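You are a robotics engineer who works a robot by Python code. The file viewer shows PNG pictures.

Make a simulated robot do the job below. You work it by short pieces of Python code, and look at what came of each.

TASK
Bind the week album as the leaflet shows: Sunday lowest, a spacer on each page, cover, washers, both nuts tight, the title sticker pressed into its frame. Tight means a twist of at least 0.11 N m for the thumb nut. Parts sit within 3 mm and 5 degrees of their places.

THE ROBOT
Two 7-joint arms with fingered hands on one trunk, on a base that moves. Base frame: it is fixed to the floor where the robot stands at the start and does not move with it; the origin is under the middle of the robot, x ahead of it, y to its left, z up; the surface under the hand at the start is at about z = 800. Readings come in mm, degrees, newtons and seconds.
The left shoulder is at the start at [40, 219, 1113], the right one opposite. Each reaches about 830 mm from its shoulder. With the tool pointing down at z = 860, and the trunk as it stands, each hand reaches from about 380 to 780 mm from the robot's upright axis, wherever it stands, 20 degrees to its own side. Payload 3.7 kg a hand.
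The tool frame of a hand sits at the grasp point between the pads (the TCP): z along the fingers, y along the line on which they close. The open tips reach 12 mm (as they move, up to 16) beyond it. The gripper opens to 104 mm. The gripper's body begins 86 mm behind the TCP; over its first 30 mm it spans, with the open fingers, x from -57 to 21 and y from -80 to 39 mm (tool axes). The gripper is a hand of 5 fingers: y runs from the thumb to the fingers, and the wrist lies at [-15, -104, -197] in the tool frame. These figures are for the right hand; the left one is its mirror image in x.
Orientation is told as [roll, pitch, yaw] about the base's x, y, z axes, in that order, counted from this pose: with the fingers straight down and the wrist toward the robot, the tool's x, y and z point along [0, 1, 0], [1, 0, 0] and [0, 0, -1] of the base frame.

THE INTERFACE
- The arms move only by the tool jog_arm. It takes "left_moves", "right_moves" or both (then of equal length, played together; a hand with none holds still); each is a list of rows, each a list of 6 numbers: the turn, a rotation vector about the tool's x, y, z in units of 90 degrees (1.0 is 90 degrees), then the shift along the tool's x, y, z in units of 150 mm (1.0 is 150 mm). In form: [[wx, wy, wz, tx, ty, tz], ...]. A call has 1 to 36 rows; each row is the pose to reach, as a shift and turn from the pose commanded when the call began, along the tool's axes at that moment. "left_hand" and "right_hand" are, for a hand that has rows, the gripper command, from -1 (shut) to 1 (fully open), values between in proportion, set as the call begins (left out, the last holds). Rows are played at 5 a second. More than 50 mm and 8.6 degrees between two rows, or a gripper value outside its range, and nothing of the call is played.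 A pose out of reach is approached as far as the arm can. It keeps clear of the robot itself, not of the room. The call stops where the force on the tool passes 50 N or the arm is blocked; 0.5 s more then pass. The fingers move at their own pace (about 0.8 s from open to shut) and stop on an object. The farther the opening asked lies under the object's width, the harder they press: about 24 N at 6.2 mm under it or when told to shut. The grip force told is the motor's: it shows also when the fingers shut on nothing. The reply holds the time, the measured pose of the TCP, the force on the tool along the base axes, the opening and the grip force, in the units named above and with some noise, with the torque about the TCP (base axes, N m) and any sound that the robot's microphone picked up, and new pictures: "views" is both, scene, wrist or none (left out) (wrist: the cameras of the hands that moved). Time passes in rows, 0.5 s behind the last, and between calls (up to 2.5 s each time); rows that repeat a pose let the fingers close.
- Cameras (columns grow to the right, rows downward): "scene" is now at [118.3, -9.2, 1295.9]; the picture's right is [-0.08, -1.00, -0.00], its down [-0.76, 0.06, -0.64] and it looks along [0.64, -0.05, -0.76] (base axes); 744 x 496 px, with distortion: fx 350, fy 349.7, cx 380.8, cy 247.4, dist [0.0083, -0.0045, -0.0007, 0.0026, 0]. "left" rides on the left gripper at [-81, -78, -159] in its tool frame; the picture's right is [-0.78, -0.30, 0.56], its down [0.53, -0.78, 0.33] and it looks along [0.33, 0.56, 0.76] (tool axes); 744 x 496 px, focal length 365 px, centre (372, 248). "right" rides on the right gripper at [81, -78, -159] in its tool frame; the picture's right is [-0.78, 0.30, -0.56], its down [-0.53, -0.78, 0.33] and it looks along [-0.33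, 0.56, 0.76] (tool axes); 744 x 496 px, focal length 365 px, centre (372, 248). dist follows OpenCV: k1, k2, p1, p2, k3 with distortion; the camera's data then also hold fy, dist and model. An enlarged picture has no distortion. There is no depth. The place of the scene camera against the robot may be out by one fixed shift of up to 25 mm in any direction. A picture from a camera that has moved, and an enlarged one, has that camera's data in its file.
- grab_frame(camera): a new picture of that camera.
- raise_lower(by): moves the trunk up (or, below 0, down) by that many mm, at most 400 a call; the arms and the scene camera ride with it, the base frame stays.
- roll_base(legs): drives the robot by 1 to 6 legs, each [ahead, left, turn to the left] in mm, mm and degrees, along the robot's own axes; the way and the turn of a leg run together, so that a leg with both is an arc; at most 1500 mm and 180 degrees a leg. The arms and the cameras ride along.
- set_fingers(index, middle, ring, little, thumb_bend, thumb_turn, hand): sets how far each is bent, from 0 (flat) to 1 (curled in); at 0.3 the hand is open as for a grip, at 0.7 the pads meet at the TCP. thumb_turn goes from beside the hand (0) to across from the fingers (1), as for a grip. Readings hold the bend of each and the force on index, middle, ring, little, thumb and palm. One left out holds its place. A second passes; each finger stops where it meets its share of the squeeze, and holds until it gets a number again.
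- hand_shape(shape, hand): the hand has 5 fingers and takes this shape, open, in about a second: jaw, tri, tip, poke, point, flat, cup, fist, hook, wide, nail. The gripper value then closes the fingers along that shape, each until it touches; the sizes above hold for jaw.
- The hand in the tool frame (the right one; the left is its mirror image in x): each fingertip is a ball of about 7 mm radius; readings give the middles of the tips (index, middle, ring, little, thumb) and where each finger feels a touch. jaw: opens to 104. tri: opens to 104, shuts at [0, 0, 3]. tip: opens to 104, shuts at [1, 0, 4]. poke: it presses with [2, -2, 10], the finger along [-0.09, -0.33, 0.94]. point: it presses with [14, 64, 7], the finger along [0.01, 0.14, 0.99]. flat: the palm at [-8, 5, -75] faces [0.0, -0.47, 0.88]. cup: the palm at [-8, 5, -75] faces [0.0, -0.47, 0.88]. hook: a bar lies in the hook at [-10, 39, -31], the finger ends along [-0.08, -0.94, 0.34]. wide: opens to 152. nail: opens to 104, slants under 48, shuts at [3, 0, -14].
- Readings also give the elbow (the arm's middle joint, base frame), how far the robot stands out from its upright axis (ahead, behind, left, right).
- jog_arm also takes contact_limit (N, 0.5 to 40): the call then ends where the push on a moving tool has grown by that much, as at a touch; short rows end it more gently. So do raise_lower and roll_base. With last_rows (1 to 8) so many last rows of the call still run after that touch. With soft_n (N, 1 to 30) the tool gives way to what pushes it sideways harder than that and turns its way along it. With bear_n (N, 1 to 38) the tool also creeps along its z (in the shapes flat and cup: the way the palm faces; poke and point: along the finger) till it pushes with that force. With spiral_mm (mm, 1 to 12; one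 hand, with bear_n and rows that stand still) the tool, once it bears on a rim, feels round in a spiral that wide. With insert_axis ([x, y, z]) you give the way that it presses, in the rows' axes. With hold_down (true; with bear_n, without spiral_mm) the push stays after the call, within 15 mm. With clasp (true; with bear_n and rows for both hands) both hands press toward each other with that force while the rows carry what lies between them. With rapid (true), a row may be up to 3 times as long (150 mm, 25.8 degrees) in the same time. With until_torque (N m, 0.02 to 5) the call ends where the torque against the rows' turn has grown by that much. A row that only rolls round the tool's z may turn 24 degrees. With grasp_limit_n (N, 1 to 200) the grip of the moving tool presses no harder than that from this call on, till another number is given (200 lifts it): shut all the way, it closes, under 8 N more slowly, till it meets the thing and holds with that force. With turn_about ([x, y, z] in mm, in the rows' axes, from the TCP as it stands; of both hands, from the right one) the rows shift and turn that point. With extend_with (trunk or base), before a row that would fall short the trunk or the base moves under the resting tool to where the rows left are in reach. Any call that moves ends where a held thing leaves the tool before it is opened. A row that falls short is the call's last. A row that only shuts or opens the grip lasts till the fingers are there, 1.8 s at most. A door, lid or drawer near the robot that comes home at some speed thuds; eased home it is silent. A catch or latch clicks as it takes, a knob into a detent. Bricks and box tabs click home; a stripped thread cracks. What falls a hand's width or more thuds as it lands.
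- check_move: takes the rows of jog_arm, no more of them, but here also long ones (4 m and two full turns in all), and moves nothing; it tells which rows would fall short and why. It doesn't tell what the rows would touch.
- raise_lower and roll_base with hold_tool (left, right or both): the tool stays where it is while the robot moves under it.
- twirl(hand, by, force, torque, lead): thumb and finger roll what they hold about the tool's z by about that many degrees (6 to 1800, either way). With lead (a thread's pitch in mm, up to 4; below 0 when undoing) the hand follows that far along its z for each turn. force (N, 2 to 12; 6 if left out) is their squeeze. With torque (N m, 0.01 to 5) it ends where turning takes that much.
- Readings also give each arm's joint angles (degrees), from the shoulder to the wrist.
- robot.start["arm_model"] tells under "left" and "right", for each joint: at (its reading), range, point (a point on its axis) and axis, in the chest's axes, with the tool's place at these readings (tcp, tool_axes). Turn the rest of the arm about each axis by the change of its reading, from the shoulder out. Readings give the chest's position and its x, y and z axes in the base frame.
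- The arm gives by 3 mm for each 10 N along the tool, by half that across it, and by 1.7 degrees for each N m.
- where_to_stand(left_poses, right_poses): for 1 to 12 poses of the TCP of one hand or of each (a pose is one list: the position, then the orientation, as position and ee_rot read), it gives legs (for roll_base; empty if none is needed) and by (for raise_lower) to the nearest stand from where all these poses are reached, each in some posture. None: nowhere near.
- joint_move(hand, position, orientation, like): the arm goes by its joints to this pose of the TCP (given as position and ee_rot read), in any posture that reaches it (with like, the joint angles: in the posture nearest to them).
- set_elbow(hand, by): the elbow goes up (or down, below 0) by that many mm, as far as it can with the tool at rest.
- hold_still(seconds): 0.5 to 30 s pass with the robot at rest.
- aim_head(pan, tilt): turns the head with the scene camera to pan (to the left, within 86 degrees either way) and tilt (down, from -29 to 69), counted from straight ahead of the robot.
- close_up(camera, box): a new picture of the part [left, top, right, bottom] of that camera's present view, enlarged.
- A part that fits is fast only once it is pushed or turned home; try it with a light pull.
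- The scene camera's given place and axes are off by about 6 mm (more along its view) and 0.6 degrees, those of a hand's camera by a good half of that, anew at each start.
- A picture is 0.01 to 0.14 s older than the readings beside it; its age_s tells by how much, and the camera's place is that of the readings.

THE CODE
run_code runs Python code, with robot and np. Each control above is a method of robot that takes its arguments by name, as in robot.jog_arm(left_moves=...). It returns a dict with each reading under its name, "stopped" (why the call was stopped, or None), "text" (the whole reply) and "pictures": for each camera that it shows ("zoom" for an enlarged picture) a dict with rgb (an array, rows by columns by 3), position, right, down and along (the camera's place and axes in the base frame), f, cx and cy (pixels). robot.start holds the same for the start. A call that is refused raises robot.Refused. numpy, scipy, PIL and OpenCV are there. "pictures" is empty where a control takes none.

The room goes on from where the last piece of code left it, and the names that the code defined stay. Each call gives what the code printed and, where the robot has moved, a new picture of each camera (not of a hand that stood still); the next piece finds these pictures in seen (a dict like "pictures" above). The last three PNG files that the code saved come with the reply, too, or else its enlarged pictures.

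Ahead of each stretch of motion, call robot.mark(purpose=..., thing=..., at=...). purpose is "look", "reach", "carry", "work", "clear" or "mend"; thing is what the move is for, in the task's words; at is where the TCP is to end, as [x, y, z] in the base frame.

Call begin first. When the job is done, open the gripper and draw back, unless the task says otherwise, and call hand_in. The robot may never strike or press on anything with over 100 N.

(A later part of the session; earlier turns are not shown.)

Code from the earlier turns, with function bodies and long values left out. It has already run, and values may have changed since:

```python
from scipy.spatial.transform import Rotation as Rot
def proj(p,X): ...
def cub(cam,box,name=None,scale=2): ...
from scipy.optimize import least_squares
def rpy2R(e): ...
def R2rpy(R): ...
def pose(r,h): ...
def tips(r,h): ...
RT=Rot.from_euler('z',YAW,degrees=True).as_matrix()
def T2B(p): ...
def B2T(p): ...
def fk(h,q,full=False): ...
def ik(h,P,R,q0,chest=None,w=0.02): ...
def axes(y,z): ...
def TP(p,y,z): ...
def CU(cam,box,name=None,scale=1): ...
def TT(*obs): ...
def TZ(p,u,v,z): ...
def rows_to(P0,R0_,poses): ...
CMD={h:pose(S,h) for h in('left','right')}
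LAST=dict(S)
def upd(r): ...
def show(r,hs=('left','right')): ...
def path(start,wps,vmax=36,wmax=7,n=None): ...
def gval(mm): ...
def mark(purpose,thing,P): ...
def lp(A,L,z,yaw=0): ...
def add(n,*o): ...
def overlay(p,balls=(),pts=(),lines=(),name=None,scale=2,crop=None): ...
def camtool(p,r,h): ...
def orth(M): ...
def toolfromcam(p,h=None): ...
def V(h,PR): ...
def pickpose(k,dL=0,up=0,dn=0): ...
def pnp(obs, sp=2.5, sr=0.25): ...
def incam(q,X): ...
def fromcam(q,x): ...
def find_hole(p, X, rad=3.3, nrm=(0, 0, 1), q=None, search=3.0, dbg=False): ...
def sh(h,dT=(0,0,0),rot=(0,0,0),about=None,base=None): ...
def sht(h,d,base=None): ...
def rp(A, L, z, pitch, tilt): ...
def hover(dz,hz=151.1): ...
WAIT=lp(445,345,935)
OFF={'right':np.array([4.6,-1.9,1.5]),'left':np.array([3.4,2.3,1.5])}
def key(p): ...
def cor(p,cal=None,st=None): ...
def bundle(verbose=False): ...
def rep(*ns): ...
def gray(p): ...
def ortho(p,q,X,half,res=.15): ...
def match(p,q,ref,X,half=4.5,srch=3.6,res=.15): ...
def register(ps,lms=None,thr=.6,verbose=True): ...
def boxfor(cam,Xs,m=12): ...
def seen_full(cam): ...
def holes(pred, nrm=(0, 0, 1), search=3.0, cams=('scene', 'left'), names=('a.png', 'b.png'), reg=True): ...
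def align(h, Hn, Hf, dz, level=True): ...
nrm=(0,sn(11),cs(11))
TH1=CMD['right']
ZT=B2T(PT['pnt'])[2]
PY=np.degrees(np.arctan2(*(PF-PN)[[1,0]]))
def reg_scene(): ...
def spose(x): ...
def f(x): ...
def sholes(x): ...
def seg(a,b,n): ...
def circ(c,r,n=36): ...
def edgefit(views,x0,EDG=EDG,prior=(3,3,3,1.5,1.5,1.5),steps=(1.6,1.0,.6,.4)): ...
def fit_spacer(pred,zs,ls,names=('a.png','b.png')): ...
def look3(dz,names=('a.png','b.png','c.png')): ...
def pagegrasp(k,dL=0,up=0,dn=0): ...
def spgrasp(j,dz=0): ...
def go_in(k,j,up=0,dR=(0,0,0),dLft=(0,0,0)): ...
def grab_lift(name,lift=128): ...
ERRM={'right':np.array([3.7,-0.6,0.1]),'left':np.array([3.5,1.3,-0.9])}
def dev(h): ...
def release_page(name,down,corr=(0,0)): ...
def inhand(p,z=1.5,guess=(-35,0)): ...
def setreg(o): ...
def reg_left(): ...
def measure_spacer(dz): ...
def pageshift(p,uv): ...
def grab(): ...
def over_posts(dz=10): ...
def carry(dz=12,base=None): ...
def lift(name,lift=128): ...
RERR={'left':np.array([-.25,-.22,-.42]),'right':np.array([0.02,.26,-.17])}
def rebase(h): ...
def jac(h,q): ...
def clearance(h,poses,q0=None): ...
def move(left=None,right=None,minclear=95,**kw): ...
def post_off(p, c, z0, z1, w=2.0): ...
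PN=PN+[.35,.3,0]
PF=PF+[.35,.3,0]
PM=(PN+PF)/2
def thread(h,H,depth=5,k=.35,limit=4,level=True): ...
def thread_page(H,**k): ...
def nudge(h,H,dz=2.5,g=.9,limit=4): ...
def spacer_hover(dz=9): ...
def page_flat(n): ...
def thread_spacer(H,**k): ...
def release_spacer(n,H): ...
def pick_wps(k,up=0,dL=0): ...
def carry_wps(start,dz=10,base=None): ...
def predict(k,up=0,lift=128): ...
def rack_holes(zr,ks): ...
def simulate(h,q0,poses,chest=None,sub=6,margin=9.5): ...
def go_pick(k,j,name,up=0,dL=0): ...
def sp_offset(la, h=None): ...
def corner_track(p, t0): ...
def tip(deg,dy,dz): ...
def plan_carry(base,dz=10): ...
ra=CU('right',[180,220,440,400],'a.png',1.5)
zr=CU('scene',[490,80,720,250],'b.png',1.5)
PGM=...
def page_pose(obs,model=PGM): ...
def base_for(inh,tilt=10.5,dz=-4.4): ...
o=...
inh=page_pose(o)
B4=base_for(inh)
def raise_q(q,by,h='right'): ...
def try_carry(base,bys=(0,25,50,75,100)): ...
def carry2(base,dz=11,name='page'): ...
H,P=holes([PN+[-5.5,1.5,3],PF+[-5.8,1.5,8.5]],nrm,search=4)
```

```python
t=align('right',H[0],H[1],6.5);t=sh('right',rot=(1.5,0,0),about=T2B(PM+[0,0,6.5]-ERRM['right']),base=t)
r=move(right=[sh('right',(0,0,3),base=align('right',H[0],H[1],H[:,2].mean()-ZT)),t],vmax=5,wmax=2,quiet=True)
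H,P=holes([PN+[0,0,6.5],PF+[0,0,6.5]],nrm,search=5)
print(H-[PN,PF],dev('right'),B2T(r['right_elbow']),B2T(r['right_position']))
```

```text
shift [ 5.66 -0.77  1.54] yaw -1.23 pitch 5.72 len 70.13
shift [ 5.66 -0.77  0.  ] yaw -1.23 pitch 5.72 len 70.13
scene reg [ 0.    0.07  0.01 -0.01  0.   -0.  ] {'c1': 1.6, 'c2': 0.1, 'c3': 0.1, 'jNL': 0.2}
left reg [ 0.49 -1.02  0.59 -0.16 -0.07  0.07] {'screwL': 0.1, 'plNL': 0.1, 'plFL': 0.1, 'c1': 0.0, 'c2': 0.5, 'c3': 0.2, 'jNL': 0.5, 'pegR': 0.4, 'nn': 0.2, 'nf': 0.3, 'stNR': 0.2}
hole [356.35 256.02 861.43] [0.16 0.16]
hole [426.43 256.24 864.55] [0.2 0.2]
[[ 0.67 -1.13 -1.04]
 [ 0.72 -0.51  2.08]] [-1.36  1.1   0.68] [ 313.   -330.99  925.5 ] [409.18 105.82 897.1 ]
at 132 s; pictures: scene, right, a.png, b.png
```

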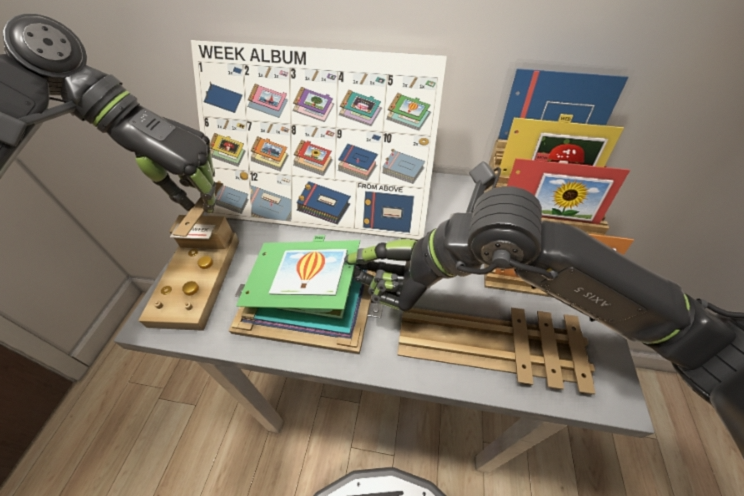

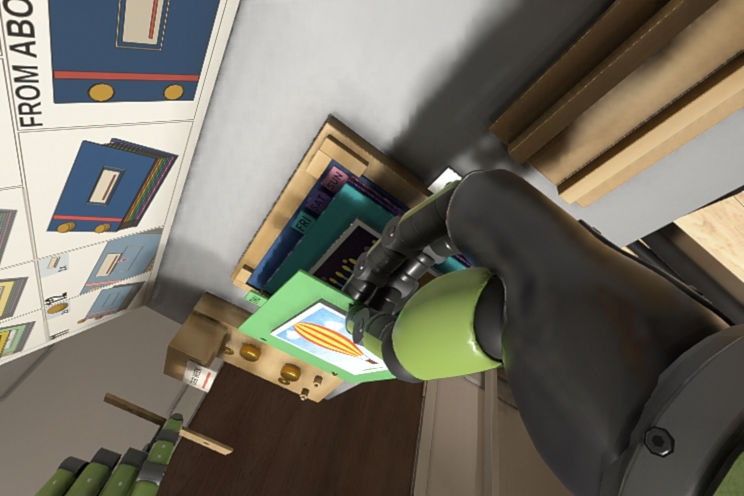

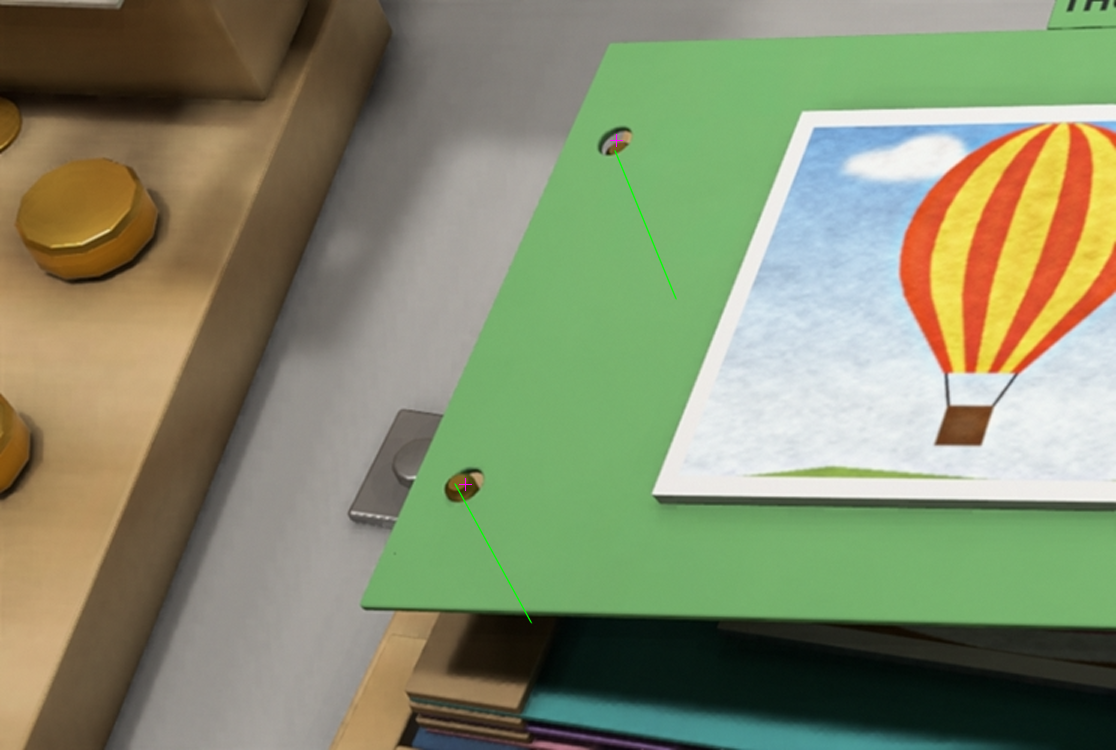

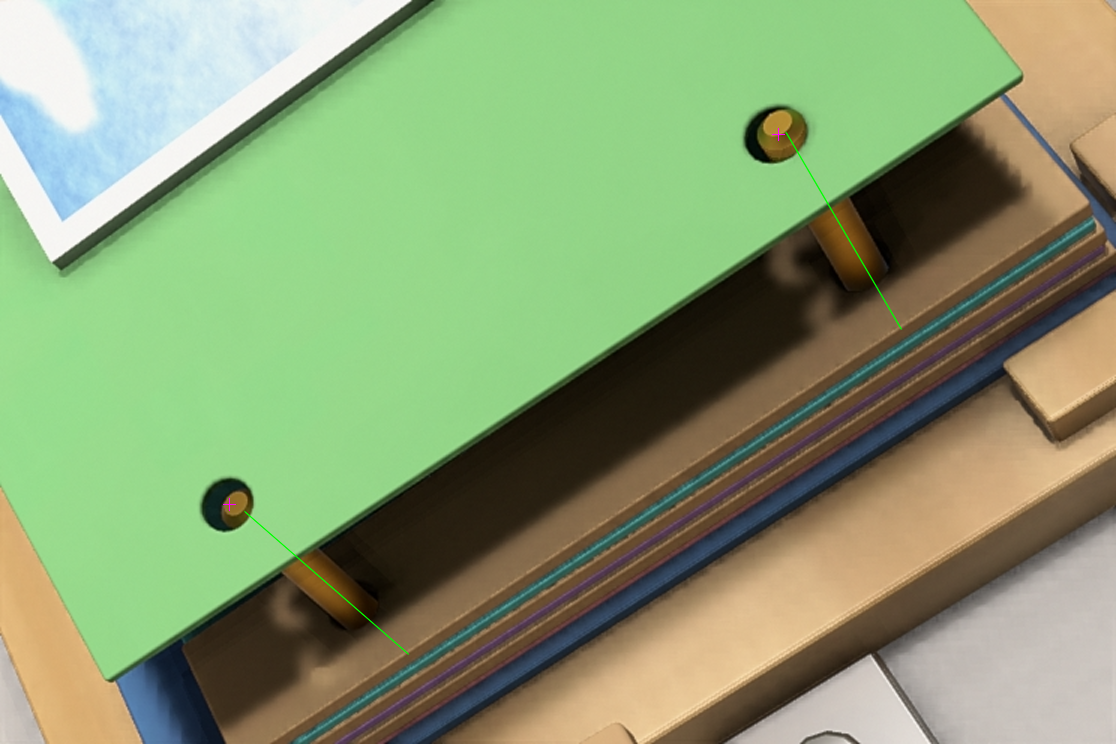

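```python
import inspect
reg_left();reg_scene()
H,P=holes([PN+[0.7,-1,-1],PF+[0.7,-.5,2]],nrm,search=5)
print(H-[PN,PF],dev('right'),B2T(LAST['right_position']))
```

```text
left reg [ 0.01  0.09  0.06 -0.07 -0.   -0.36] {'screwL': 0.2, 'plNL': 0.2}
scene reg [ 0.    0.07  0.   -0.01  0.   -0.  ] {'c1': 1.6, 'c2': 0.1, 'c3': 0.1, 'jNL': 0.1}
scene reg [ 0.    0.07  0.   -0.01  0.   -0.  ] {'c1': 1.6, 'c2': 0.1, 'c3': 0.1, 'jNL': 0.1}
left reg [ 0.36 -1.15  0.48 -0.19 -0.06  0.06] {'screwL': 0.1, 'plNL': 0.1, 'plFL': 0.2, 'c1': 0.1, 'c2': 0.1, 'c3': 0.4, 'jNL': 0.6, 'pegR': 0.2, 'nn': 0.2, 'nf': 0.3, 'stNR': 0.5}
hole [356.39 255.99 861.44] [0.15 0.15]
hole [426.48 256.22 864.55] [0.19 0.19]
[[ 0.71 -1.16 -1.03]
 [ 0.77 -0.53  2.09]] [-1.36  1.1   0.68] [409.18 105.82 897.1 ]
at 132 s; pictures: a.png, b.png
```

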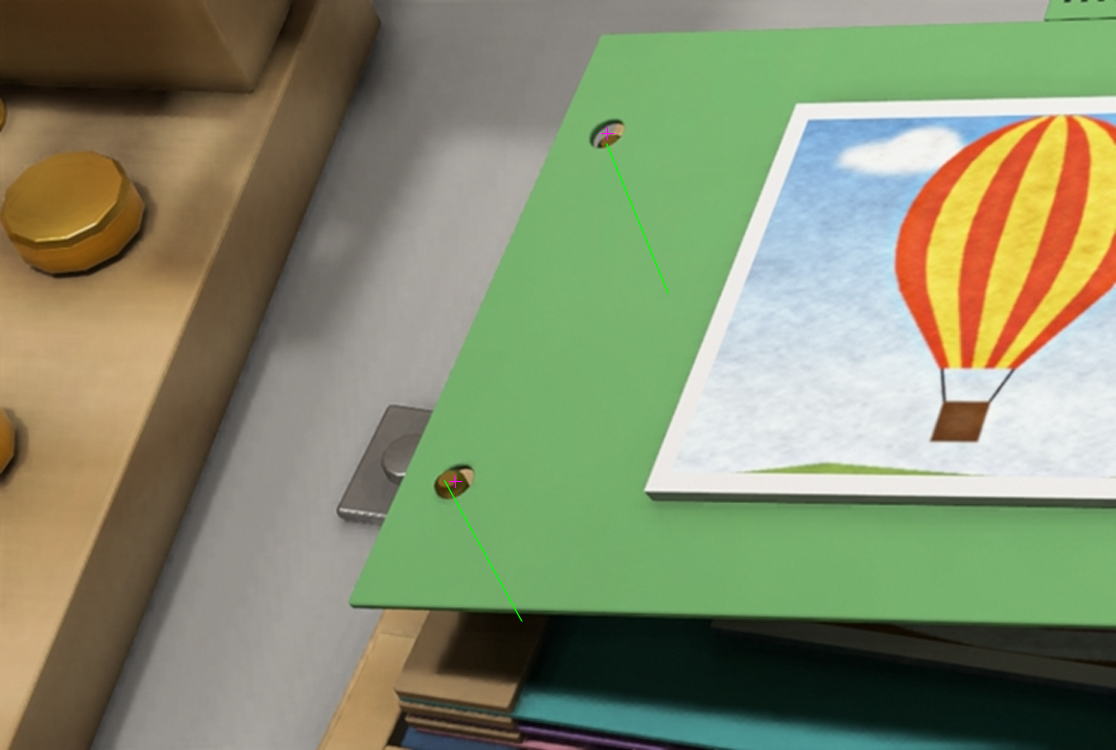

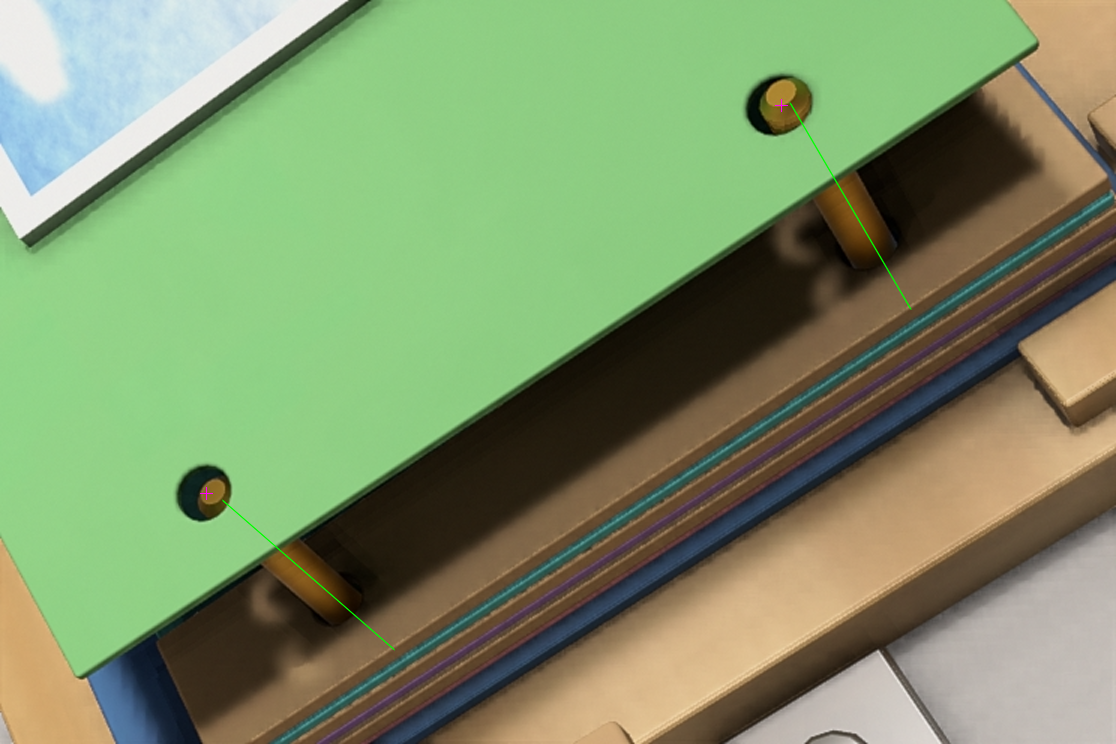

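```python
mark('carry','Thursday page',sh('right',(-.3,.3,-7))[0])
c=T2B(H.mean(0)-OFF['right'])
r=move(right=[sh('right',(-.3,.3,-2),(0,.7,0),about=c),sh('right',(-.3,.3,-4.5),(0,1.5,0),about=c),sh('right',(-.3,.3,-7),(0,2,0),about=c)],raw=True,contact_limit=4,quiet=True)
print(r['stopped'],B2T(r['right_position']),B2T(r['right_force']),B2T(r['right_elbow']))
H,P=holes([PN+[0,0,-6],PF+[0,0,-6]],nrm,search=5);print(H-[PN,PF],dev('right'))
```

```text
None [410.66 105.67 888.5 ] [-0.41  0.   -0.5 ] [ 313.24 -334.12  924.  ]
scene reg [-0.01  0.05 -0.01 -0.   -0.    0.  ] {'c1': 1.2, 'c2': 0.2, 'c3': 0.2, 'jNL': 0.3}
left reg [ 0.58 -0.97  0.57 -0.17 -0.09  0.09] {'screwL': 0.1, 'plNL': 0.2, 'plFL': 0.1, 'c1': 0.2, 'c2': 0.4, 'c3': 0.2, 'jNL': 0.3, 'pegR': 0.5, 'nn': 0.1, 'nf': 0.3, 'stNR': 0.2}
hole [356.45 256.8  859.96] [0.12 0.12]
hole [426.47 256.86 860.3 ] [0.16 0.16]
[[ 0.77 -0.35 -2.51]
 [ 0.76  0.11 -2.17]] [-0.78  0.65 -0.21]
at 133 s; pictures: scene, right, a.png, b.png
```

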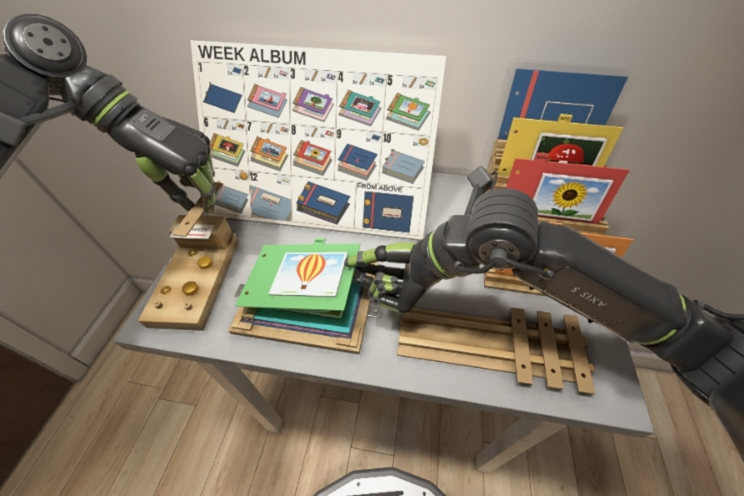

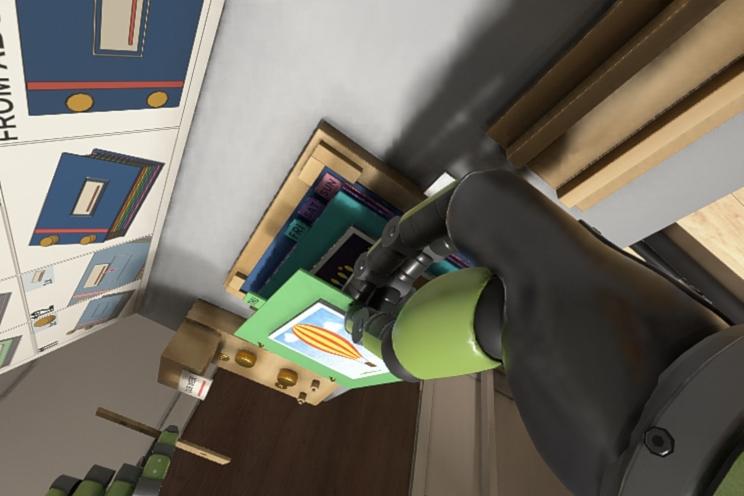

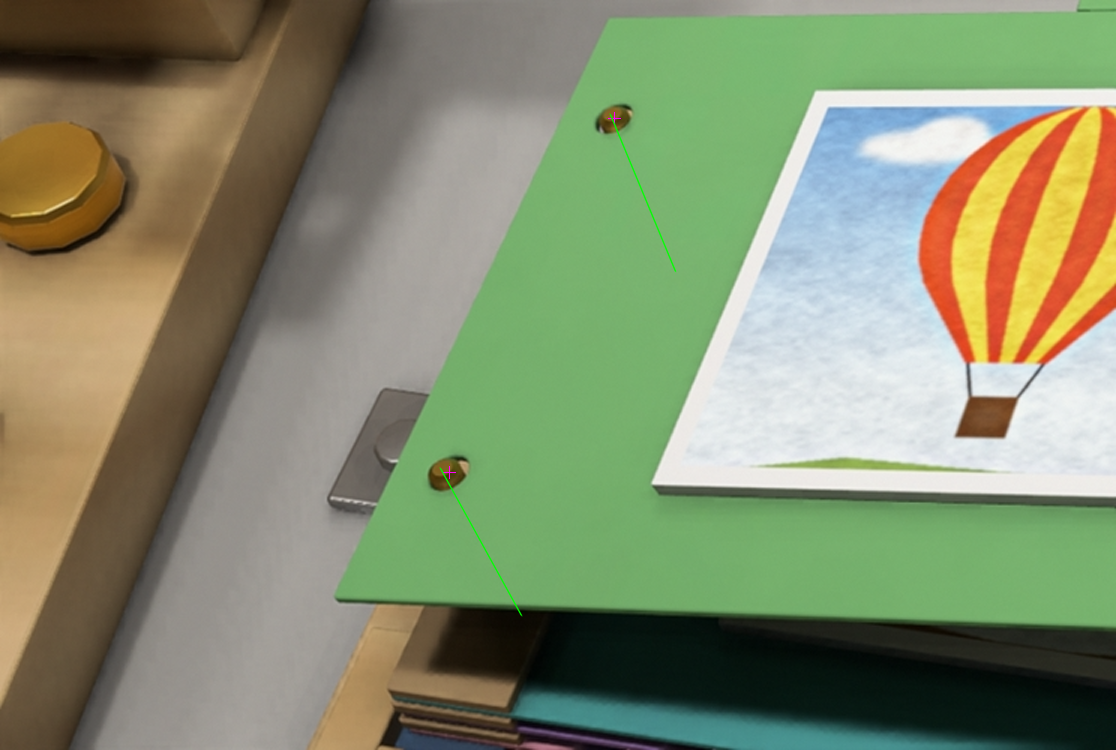

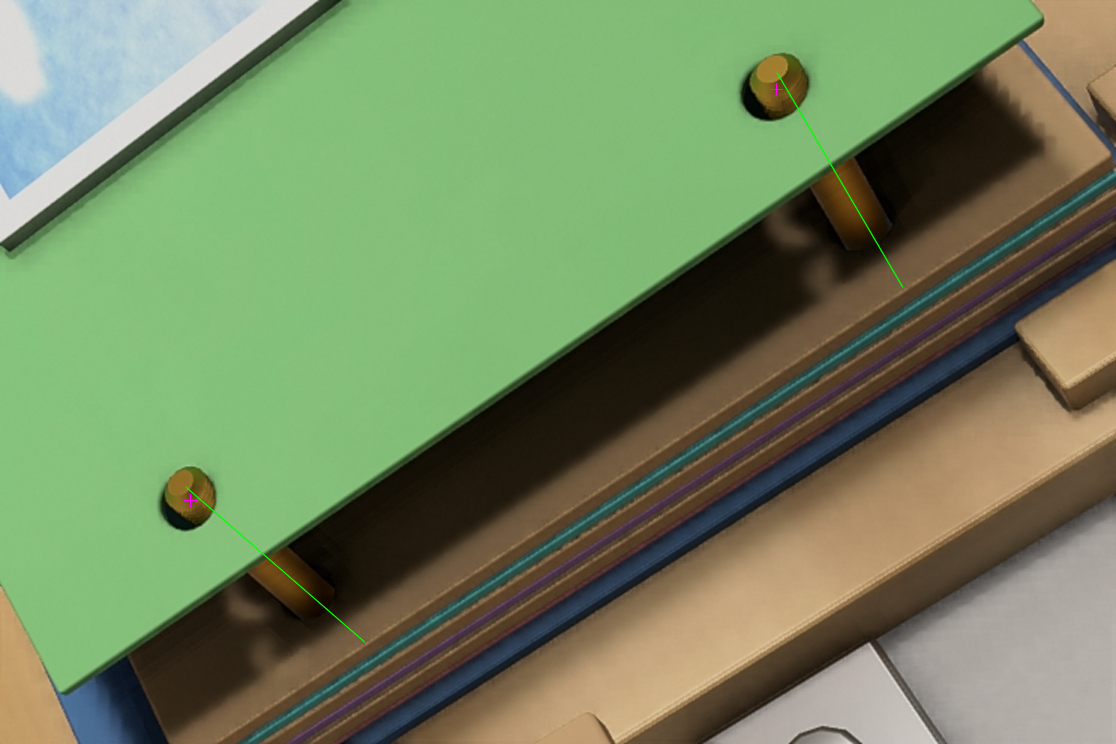

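```python
mark('carry','Thursday page',sh('right',(-.7,.2,-22))[0])
r=move(right=[sh('right',(-.7,.3,-6)),sh('right',(-.7,.3,-22))],vmax=8,contact_limit=5,quiet=True)
print(r['stopped'],B2T(r['right_position']),B2T(r['right_force']),B2T(r['right_elbow']))
look3(-15);print(dev('right'))
```

```text
None [407.94 105.   867.3 ] [-0.01 -2.06  0.3 ] [ 302.93 -335.71  915.7 ]
[-2.8  -0.32  0.59]
at 135 s; pictures: scene, right, a.png, b.png, c.png
```

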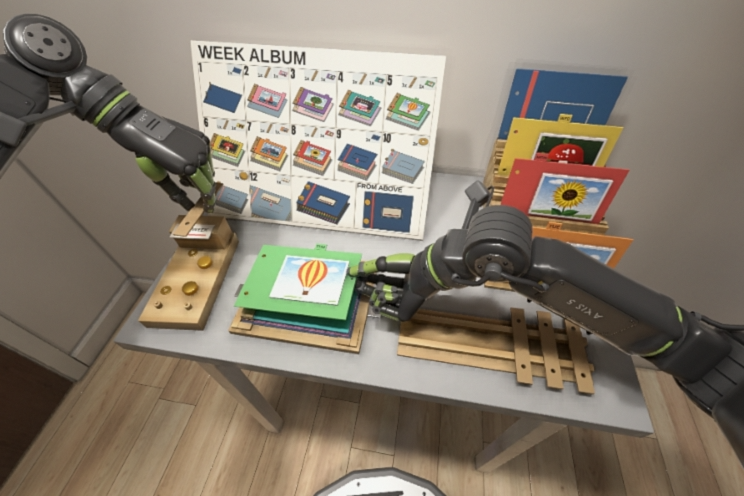

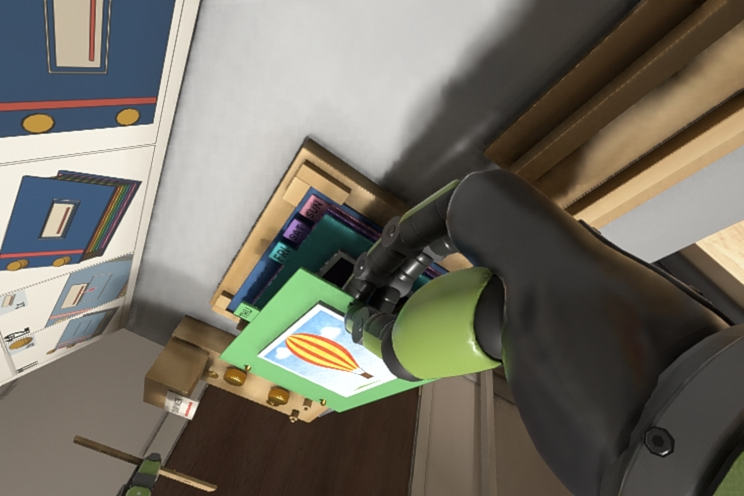

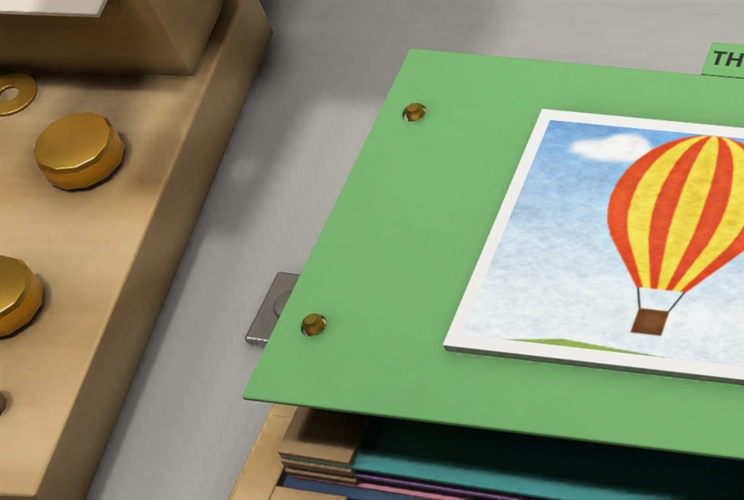

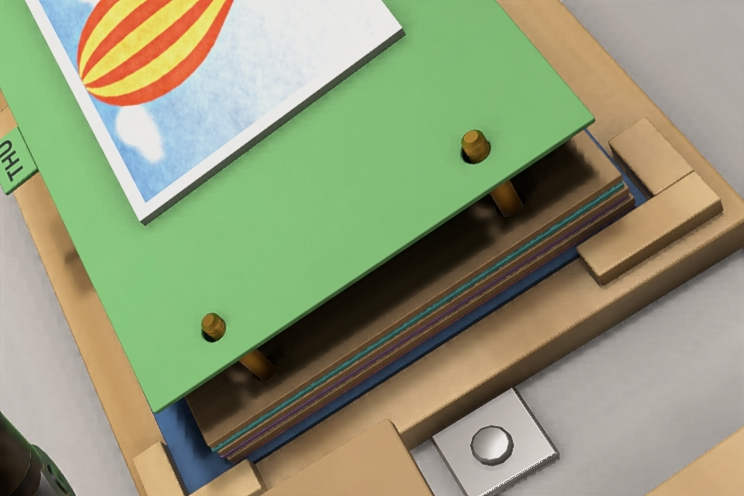

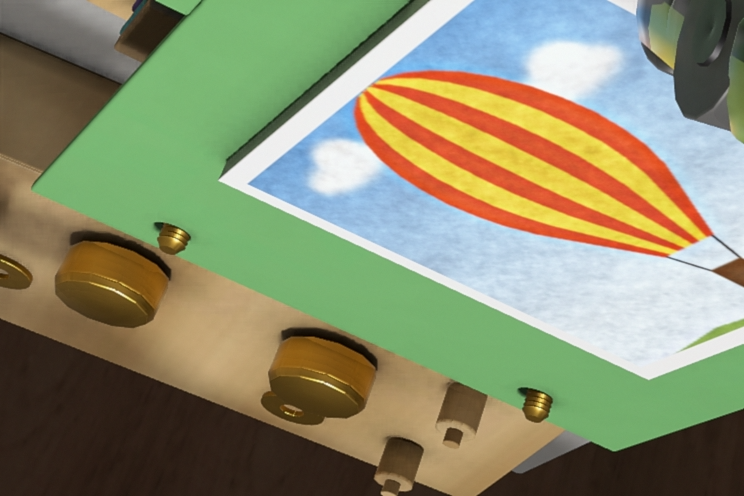

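```python
mark('carry','Thursday page',sh('right',(1.5,-2.5,-5))[0])
r=move(right=[sh('right',(1,-1.3,-1.5)),sh('right',(1.5,-2.5,-5))],raw=True,contact_limit=5,quiet=True)
print(r['stopped'],B2T(r['right_position']),B2T(r['right_force']),B2T(r['right_elbow']))
look3(-15);print(dev('right'))
```

```text
None [410.63 104.94 862.3 ] [-0.24  0.56  0.1 ] [ 303.99 -337.1   915.6 ]
[-1.61  2.12  0.59]
at 136 s; pictures: scene, right, a.png, b.png, c.png
```

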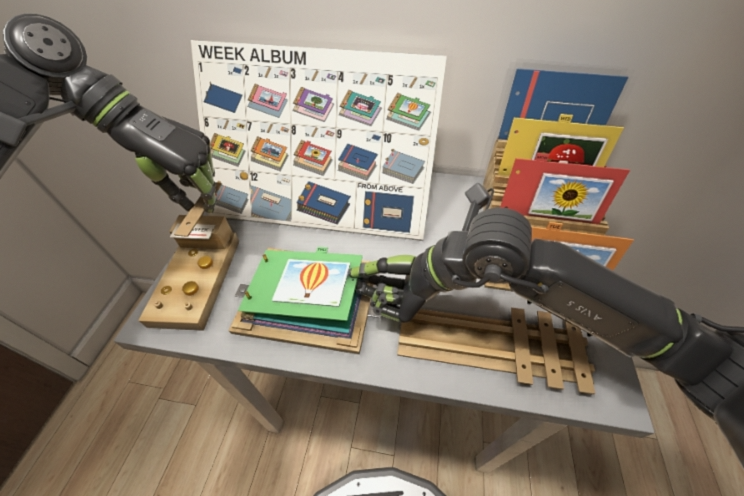

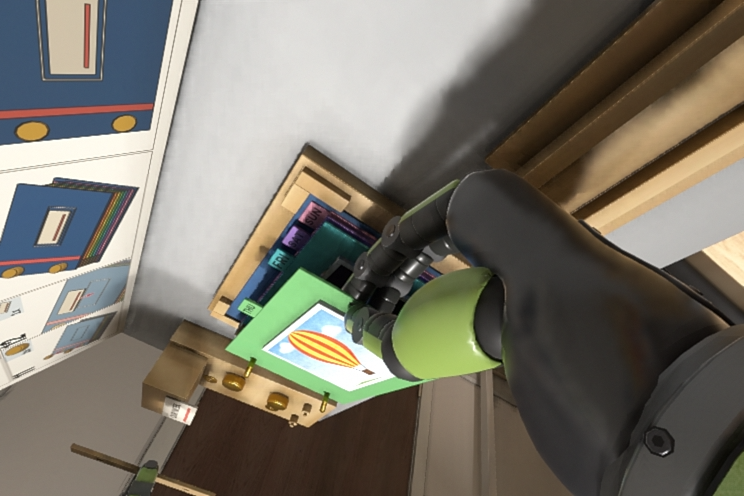

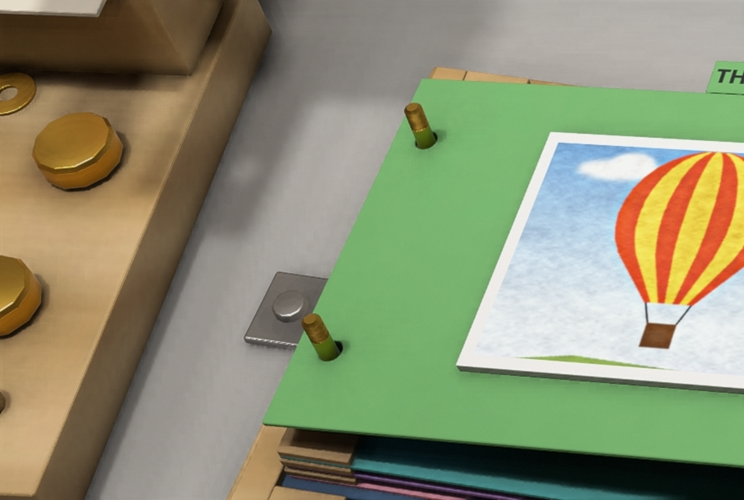

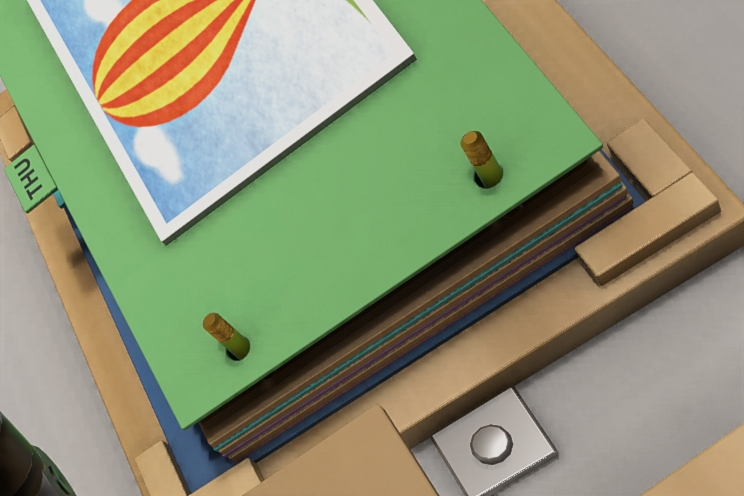

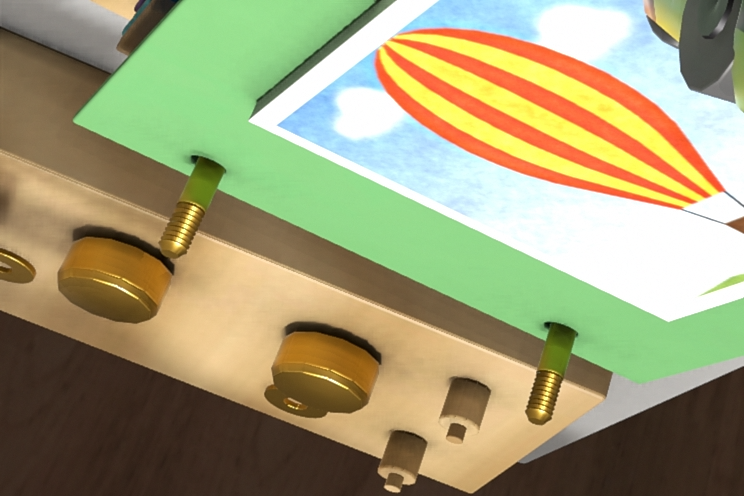

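```python
mark('clear','Thursday page',sh('right',(0,-32,3))[0])
r=move(right=[CMD['right'],sh('right',(0,-2,0)),sh('right',(0,-7,0)),sh('right',(0,-13,0)),sh('right',(0,-21,0.5)),sh('right',(0,-32,3))],raw=True,rg=9,views='both')
_=look3(-25,('a.png','b.png','c.png'))
```

```text
t 137.5 stopped None chest [1.2, -0.9, 1110.9]
right T [412.25  71.68 865.5 ] err [3.71 0.26 0.89] [-0.04 -0.    0.04] F [0.15 0.24 0.  ] M [-0.01  0.01  0.03] gap 8.1 gf 0.1 [0.0, 0.0, 0.0, 0.0, 0.0, 0.1]
   q [37.1, 43.6, -49.3, 124.3, -115.6, 66.6, -10.3] elb [ 292. -365.  928.] tips [[9.4, 11.6, 4.7], [-9.8, 11.3, 2.8], [-25.2, -7.1, -59.3], [-36.0, -8.0, -64.5], [-0.1, -11.2, 3.5]]
  >> left_touch: [[0.0, 10.9, 2.1], -, -, -, [-0.6, -9.4, 3.4]]
at 138 s; pictures: scene, right, a.png, b.png, c.png
```

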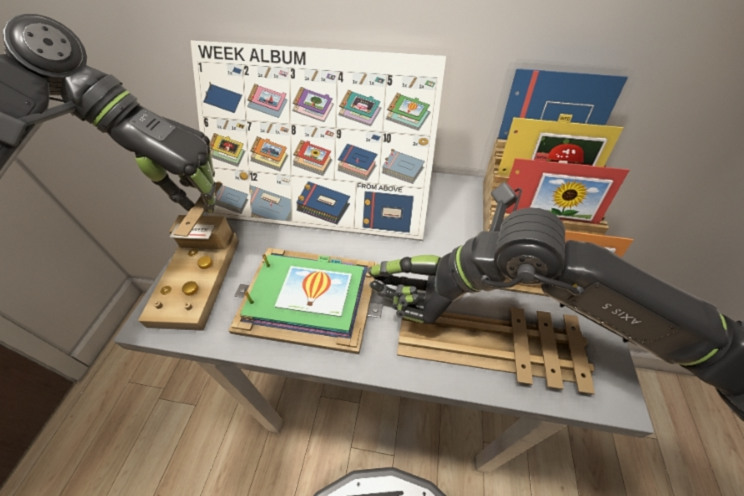

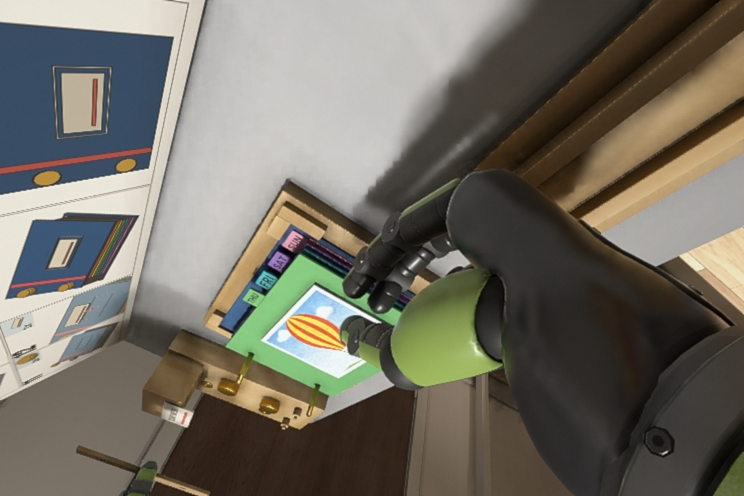

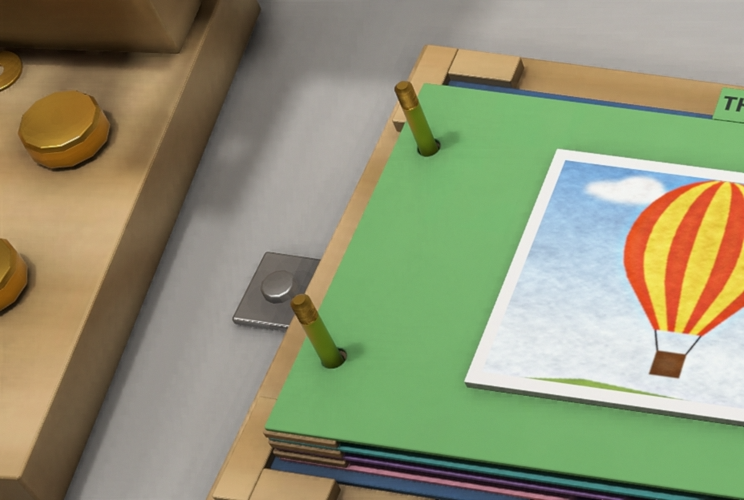

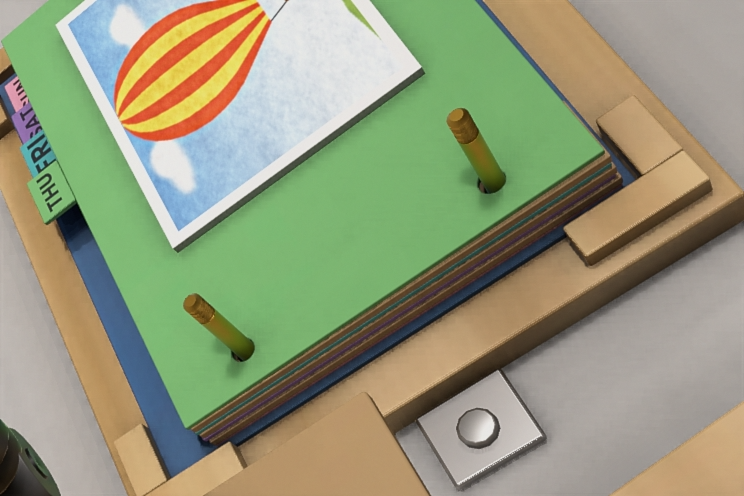

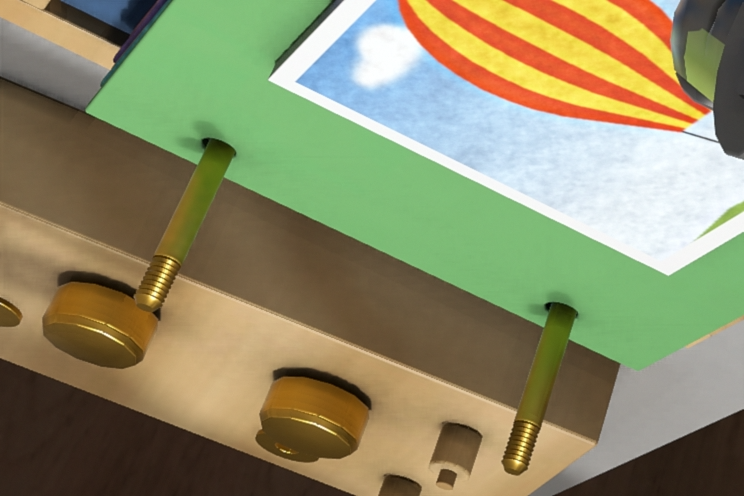

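```python
H=spacer_hover();print(H-[PN,PF])
```

```text
in hand [0.51 0.18]
None [391.83 257.63 870.6 ]
left reg [-0.32 -0.28  1.38 -0.12 -0.16  0.08] {'screwL': 0.3, 'plNL': 0.2, 'c1': 33.6, 'c2': 0.4, 'c3': 0.3, 'jNL': 0.6}
scene reg [ 0.03  0.06 -0.   -0.01  0.   -0.  ] {'c1': 1.1, 'c2': 0.1, 'c3': 0.2, 'jNL': 0.4}
hole tri [0.91 3.58 7.11] [0.02 0.02] fit [392.25 258.92 869.08   0.4   -0.5   -3.69] med 0.07
[[ 1.64  4.03  6.31]
 [ 1.47 -0.08  6.91]]
[ 2.09  0.8  -1.97]
[[ 1.64  4.03  6.31]
 [ 1.47 -0.08  6.91]]
at 140 s; pictures: scene, left, c.png, a.png, b.png
```

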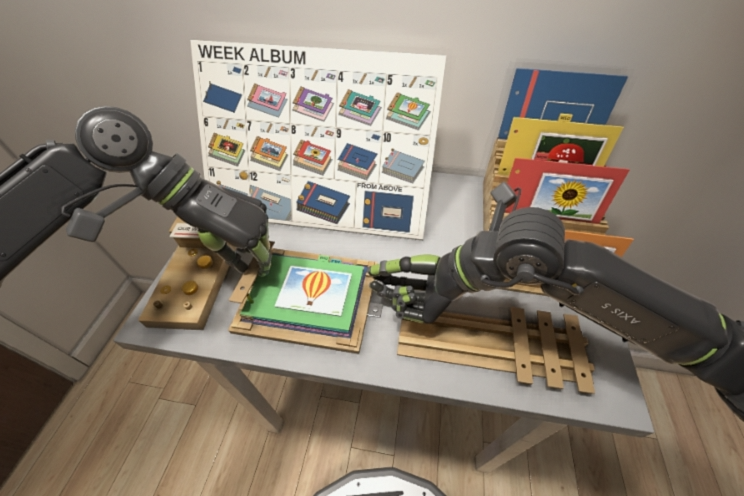

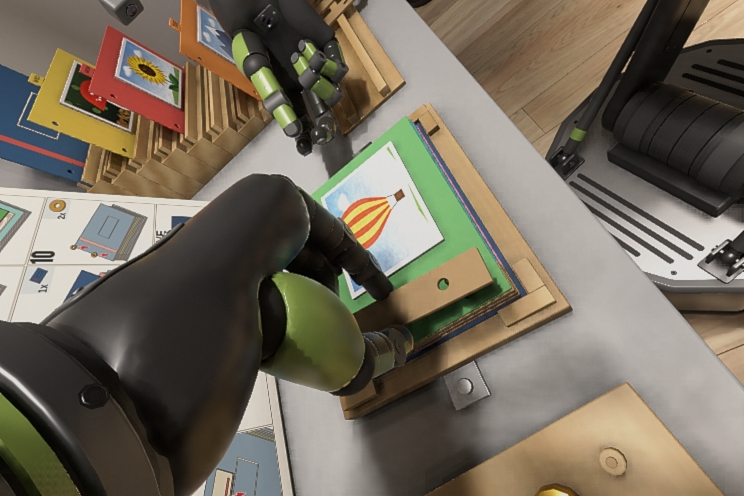

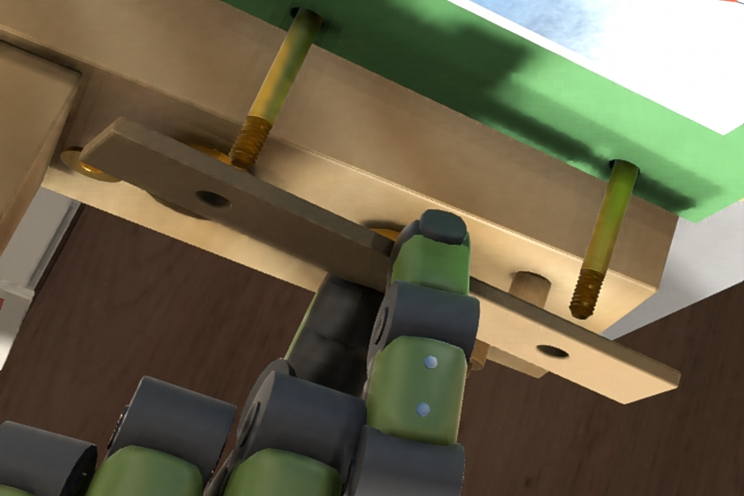

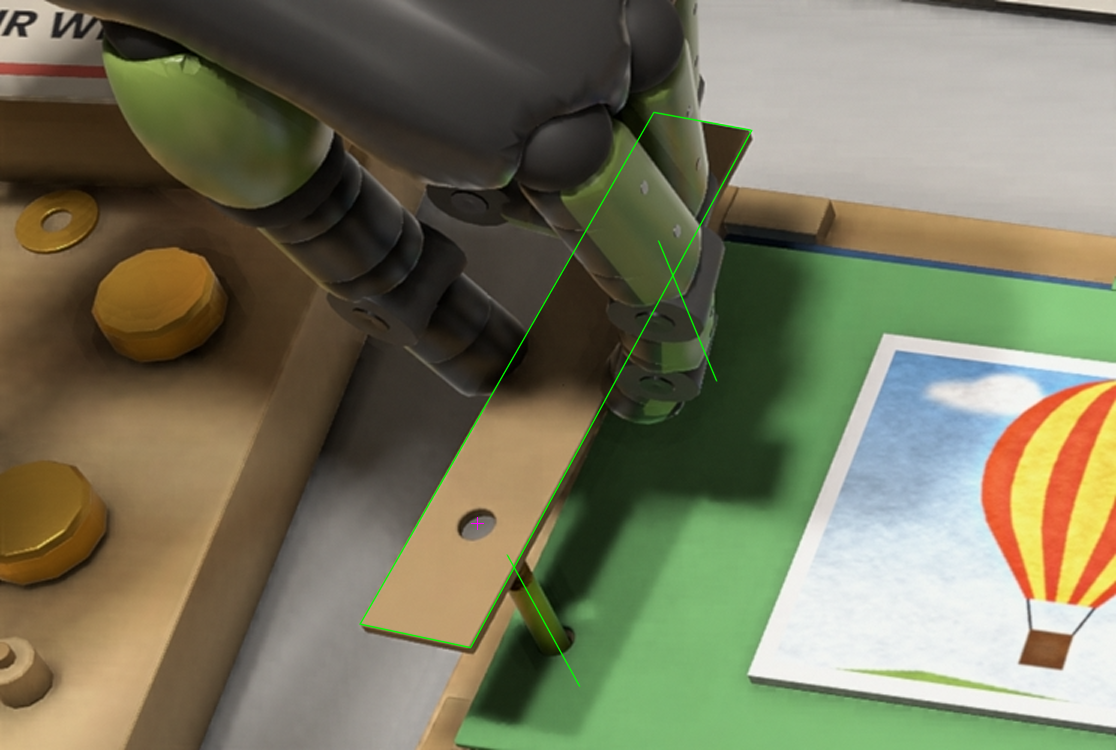

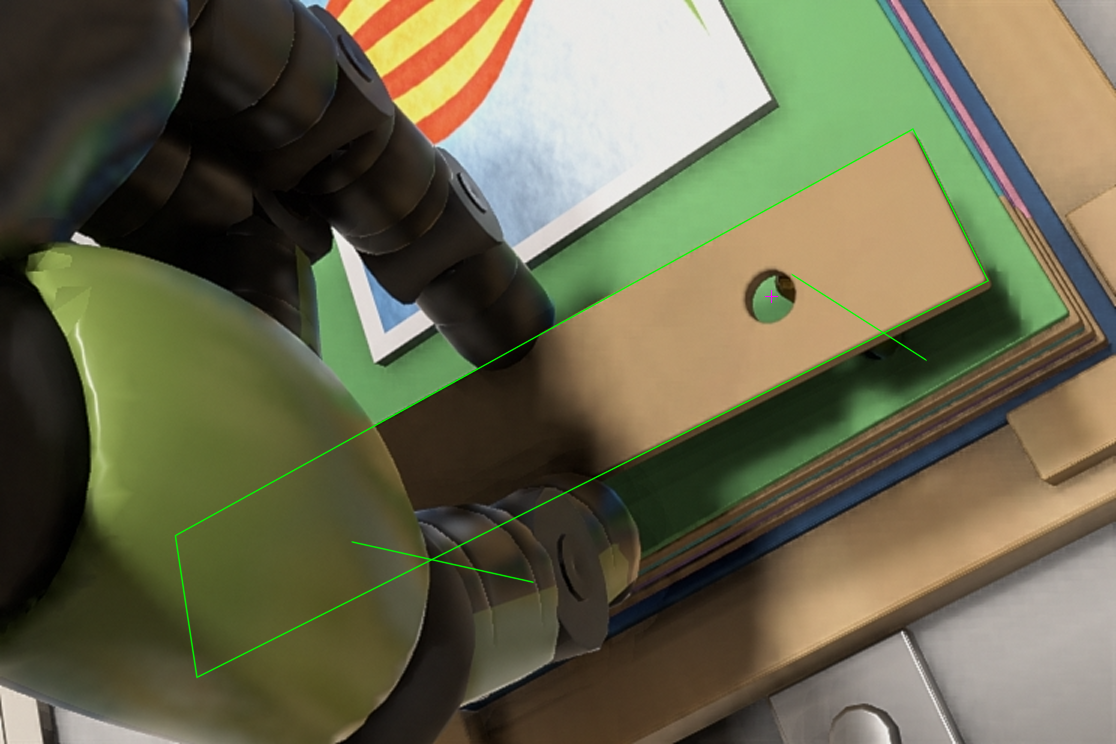

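```python
Hd=H-.3*dev('left')
t=align('left',Hd[0],Hd[1],6);mark('carry','spacer',t[0])
r=move(left=[t],quiet=True,contact_limit=2);print(r['stopped'])
x,H=measure_spacer(6);print(dev('left'))
```

```text
shift [-0.92 -1.73 -1.2 ] yaw 3.36 pitch 0.5 len 70.0
None
left reg [-0.4   0.85  0.54 -0.08 -0.11 -0.07] {'screwL': 1.2, 'plNL': 0.3, 'c2': 0.2, 'c3': 0.2, 'jNL': 1.4}
scene reg [ 0.01  0.07  0.   -0.01  0.   -0.  ] {'c1': 1.1, 'c2': 0.1, 'c3': 0.1, 'jNL': 0.1}
hole tri [ 0.39 -1.78  4.84] [0.16 0.16] fit [391.06 256.37 867.09   0.22   0.33   1.74] med 0.08
[[ 0.39 -1.85  4.82]
 [ 0.33  0.68  4.42]]
[ 2.5   0.61 -2.99]
at 141 s; pictures: scene, left, c.png, a.png, b.png
```

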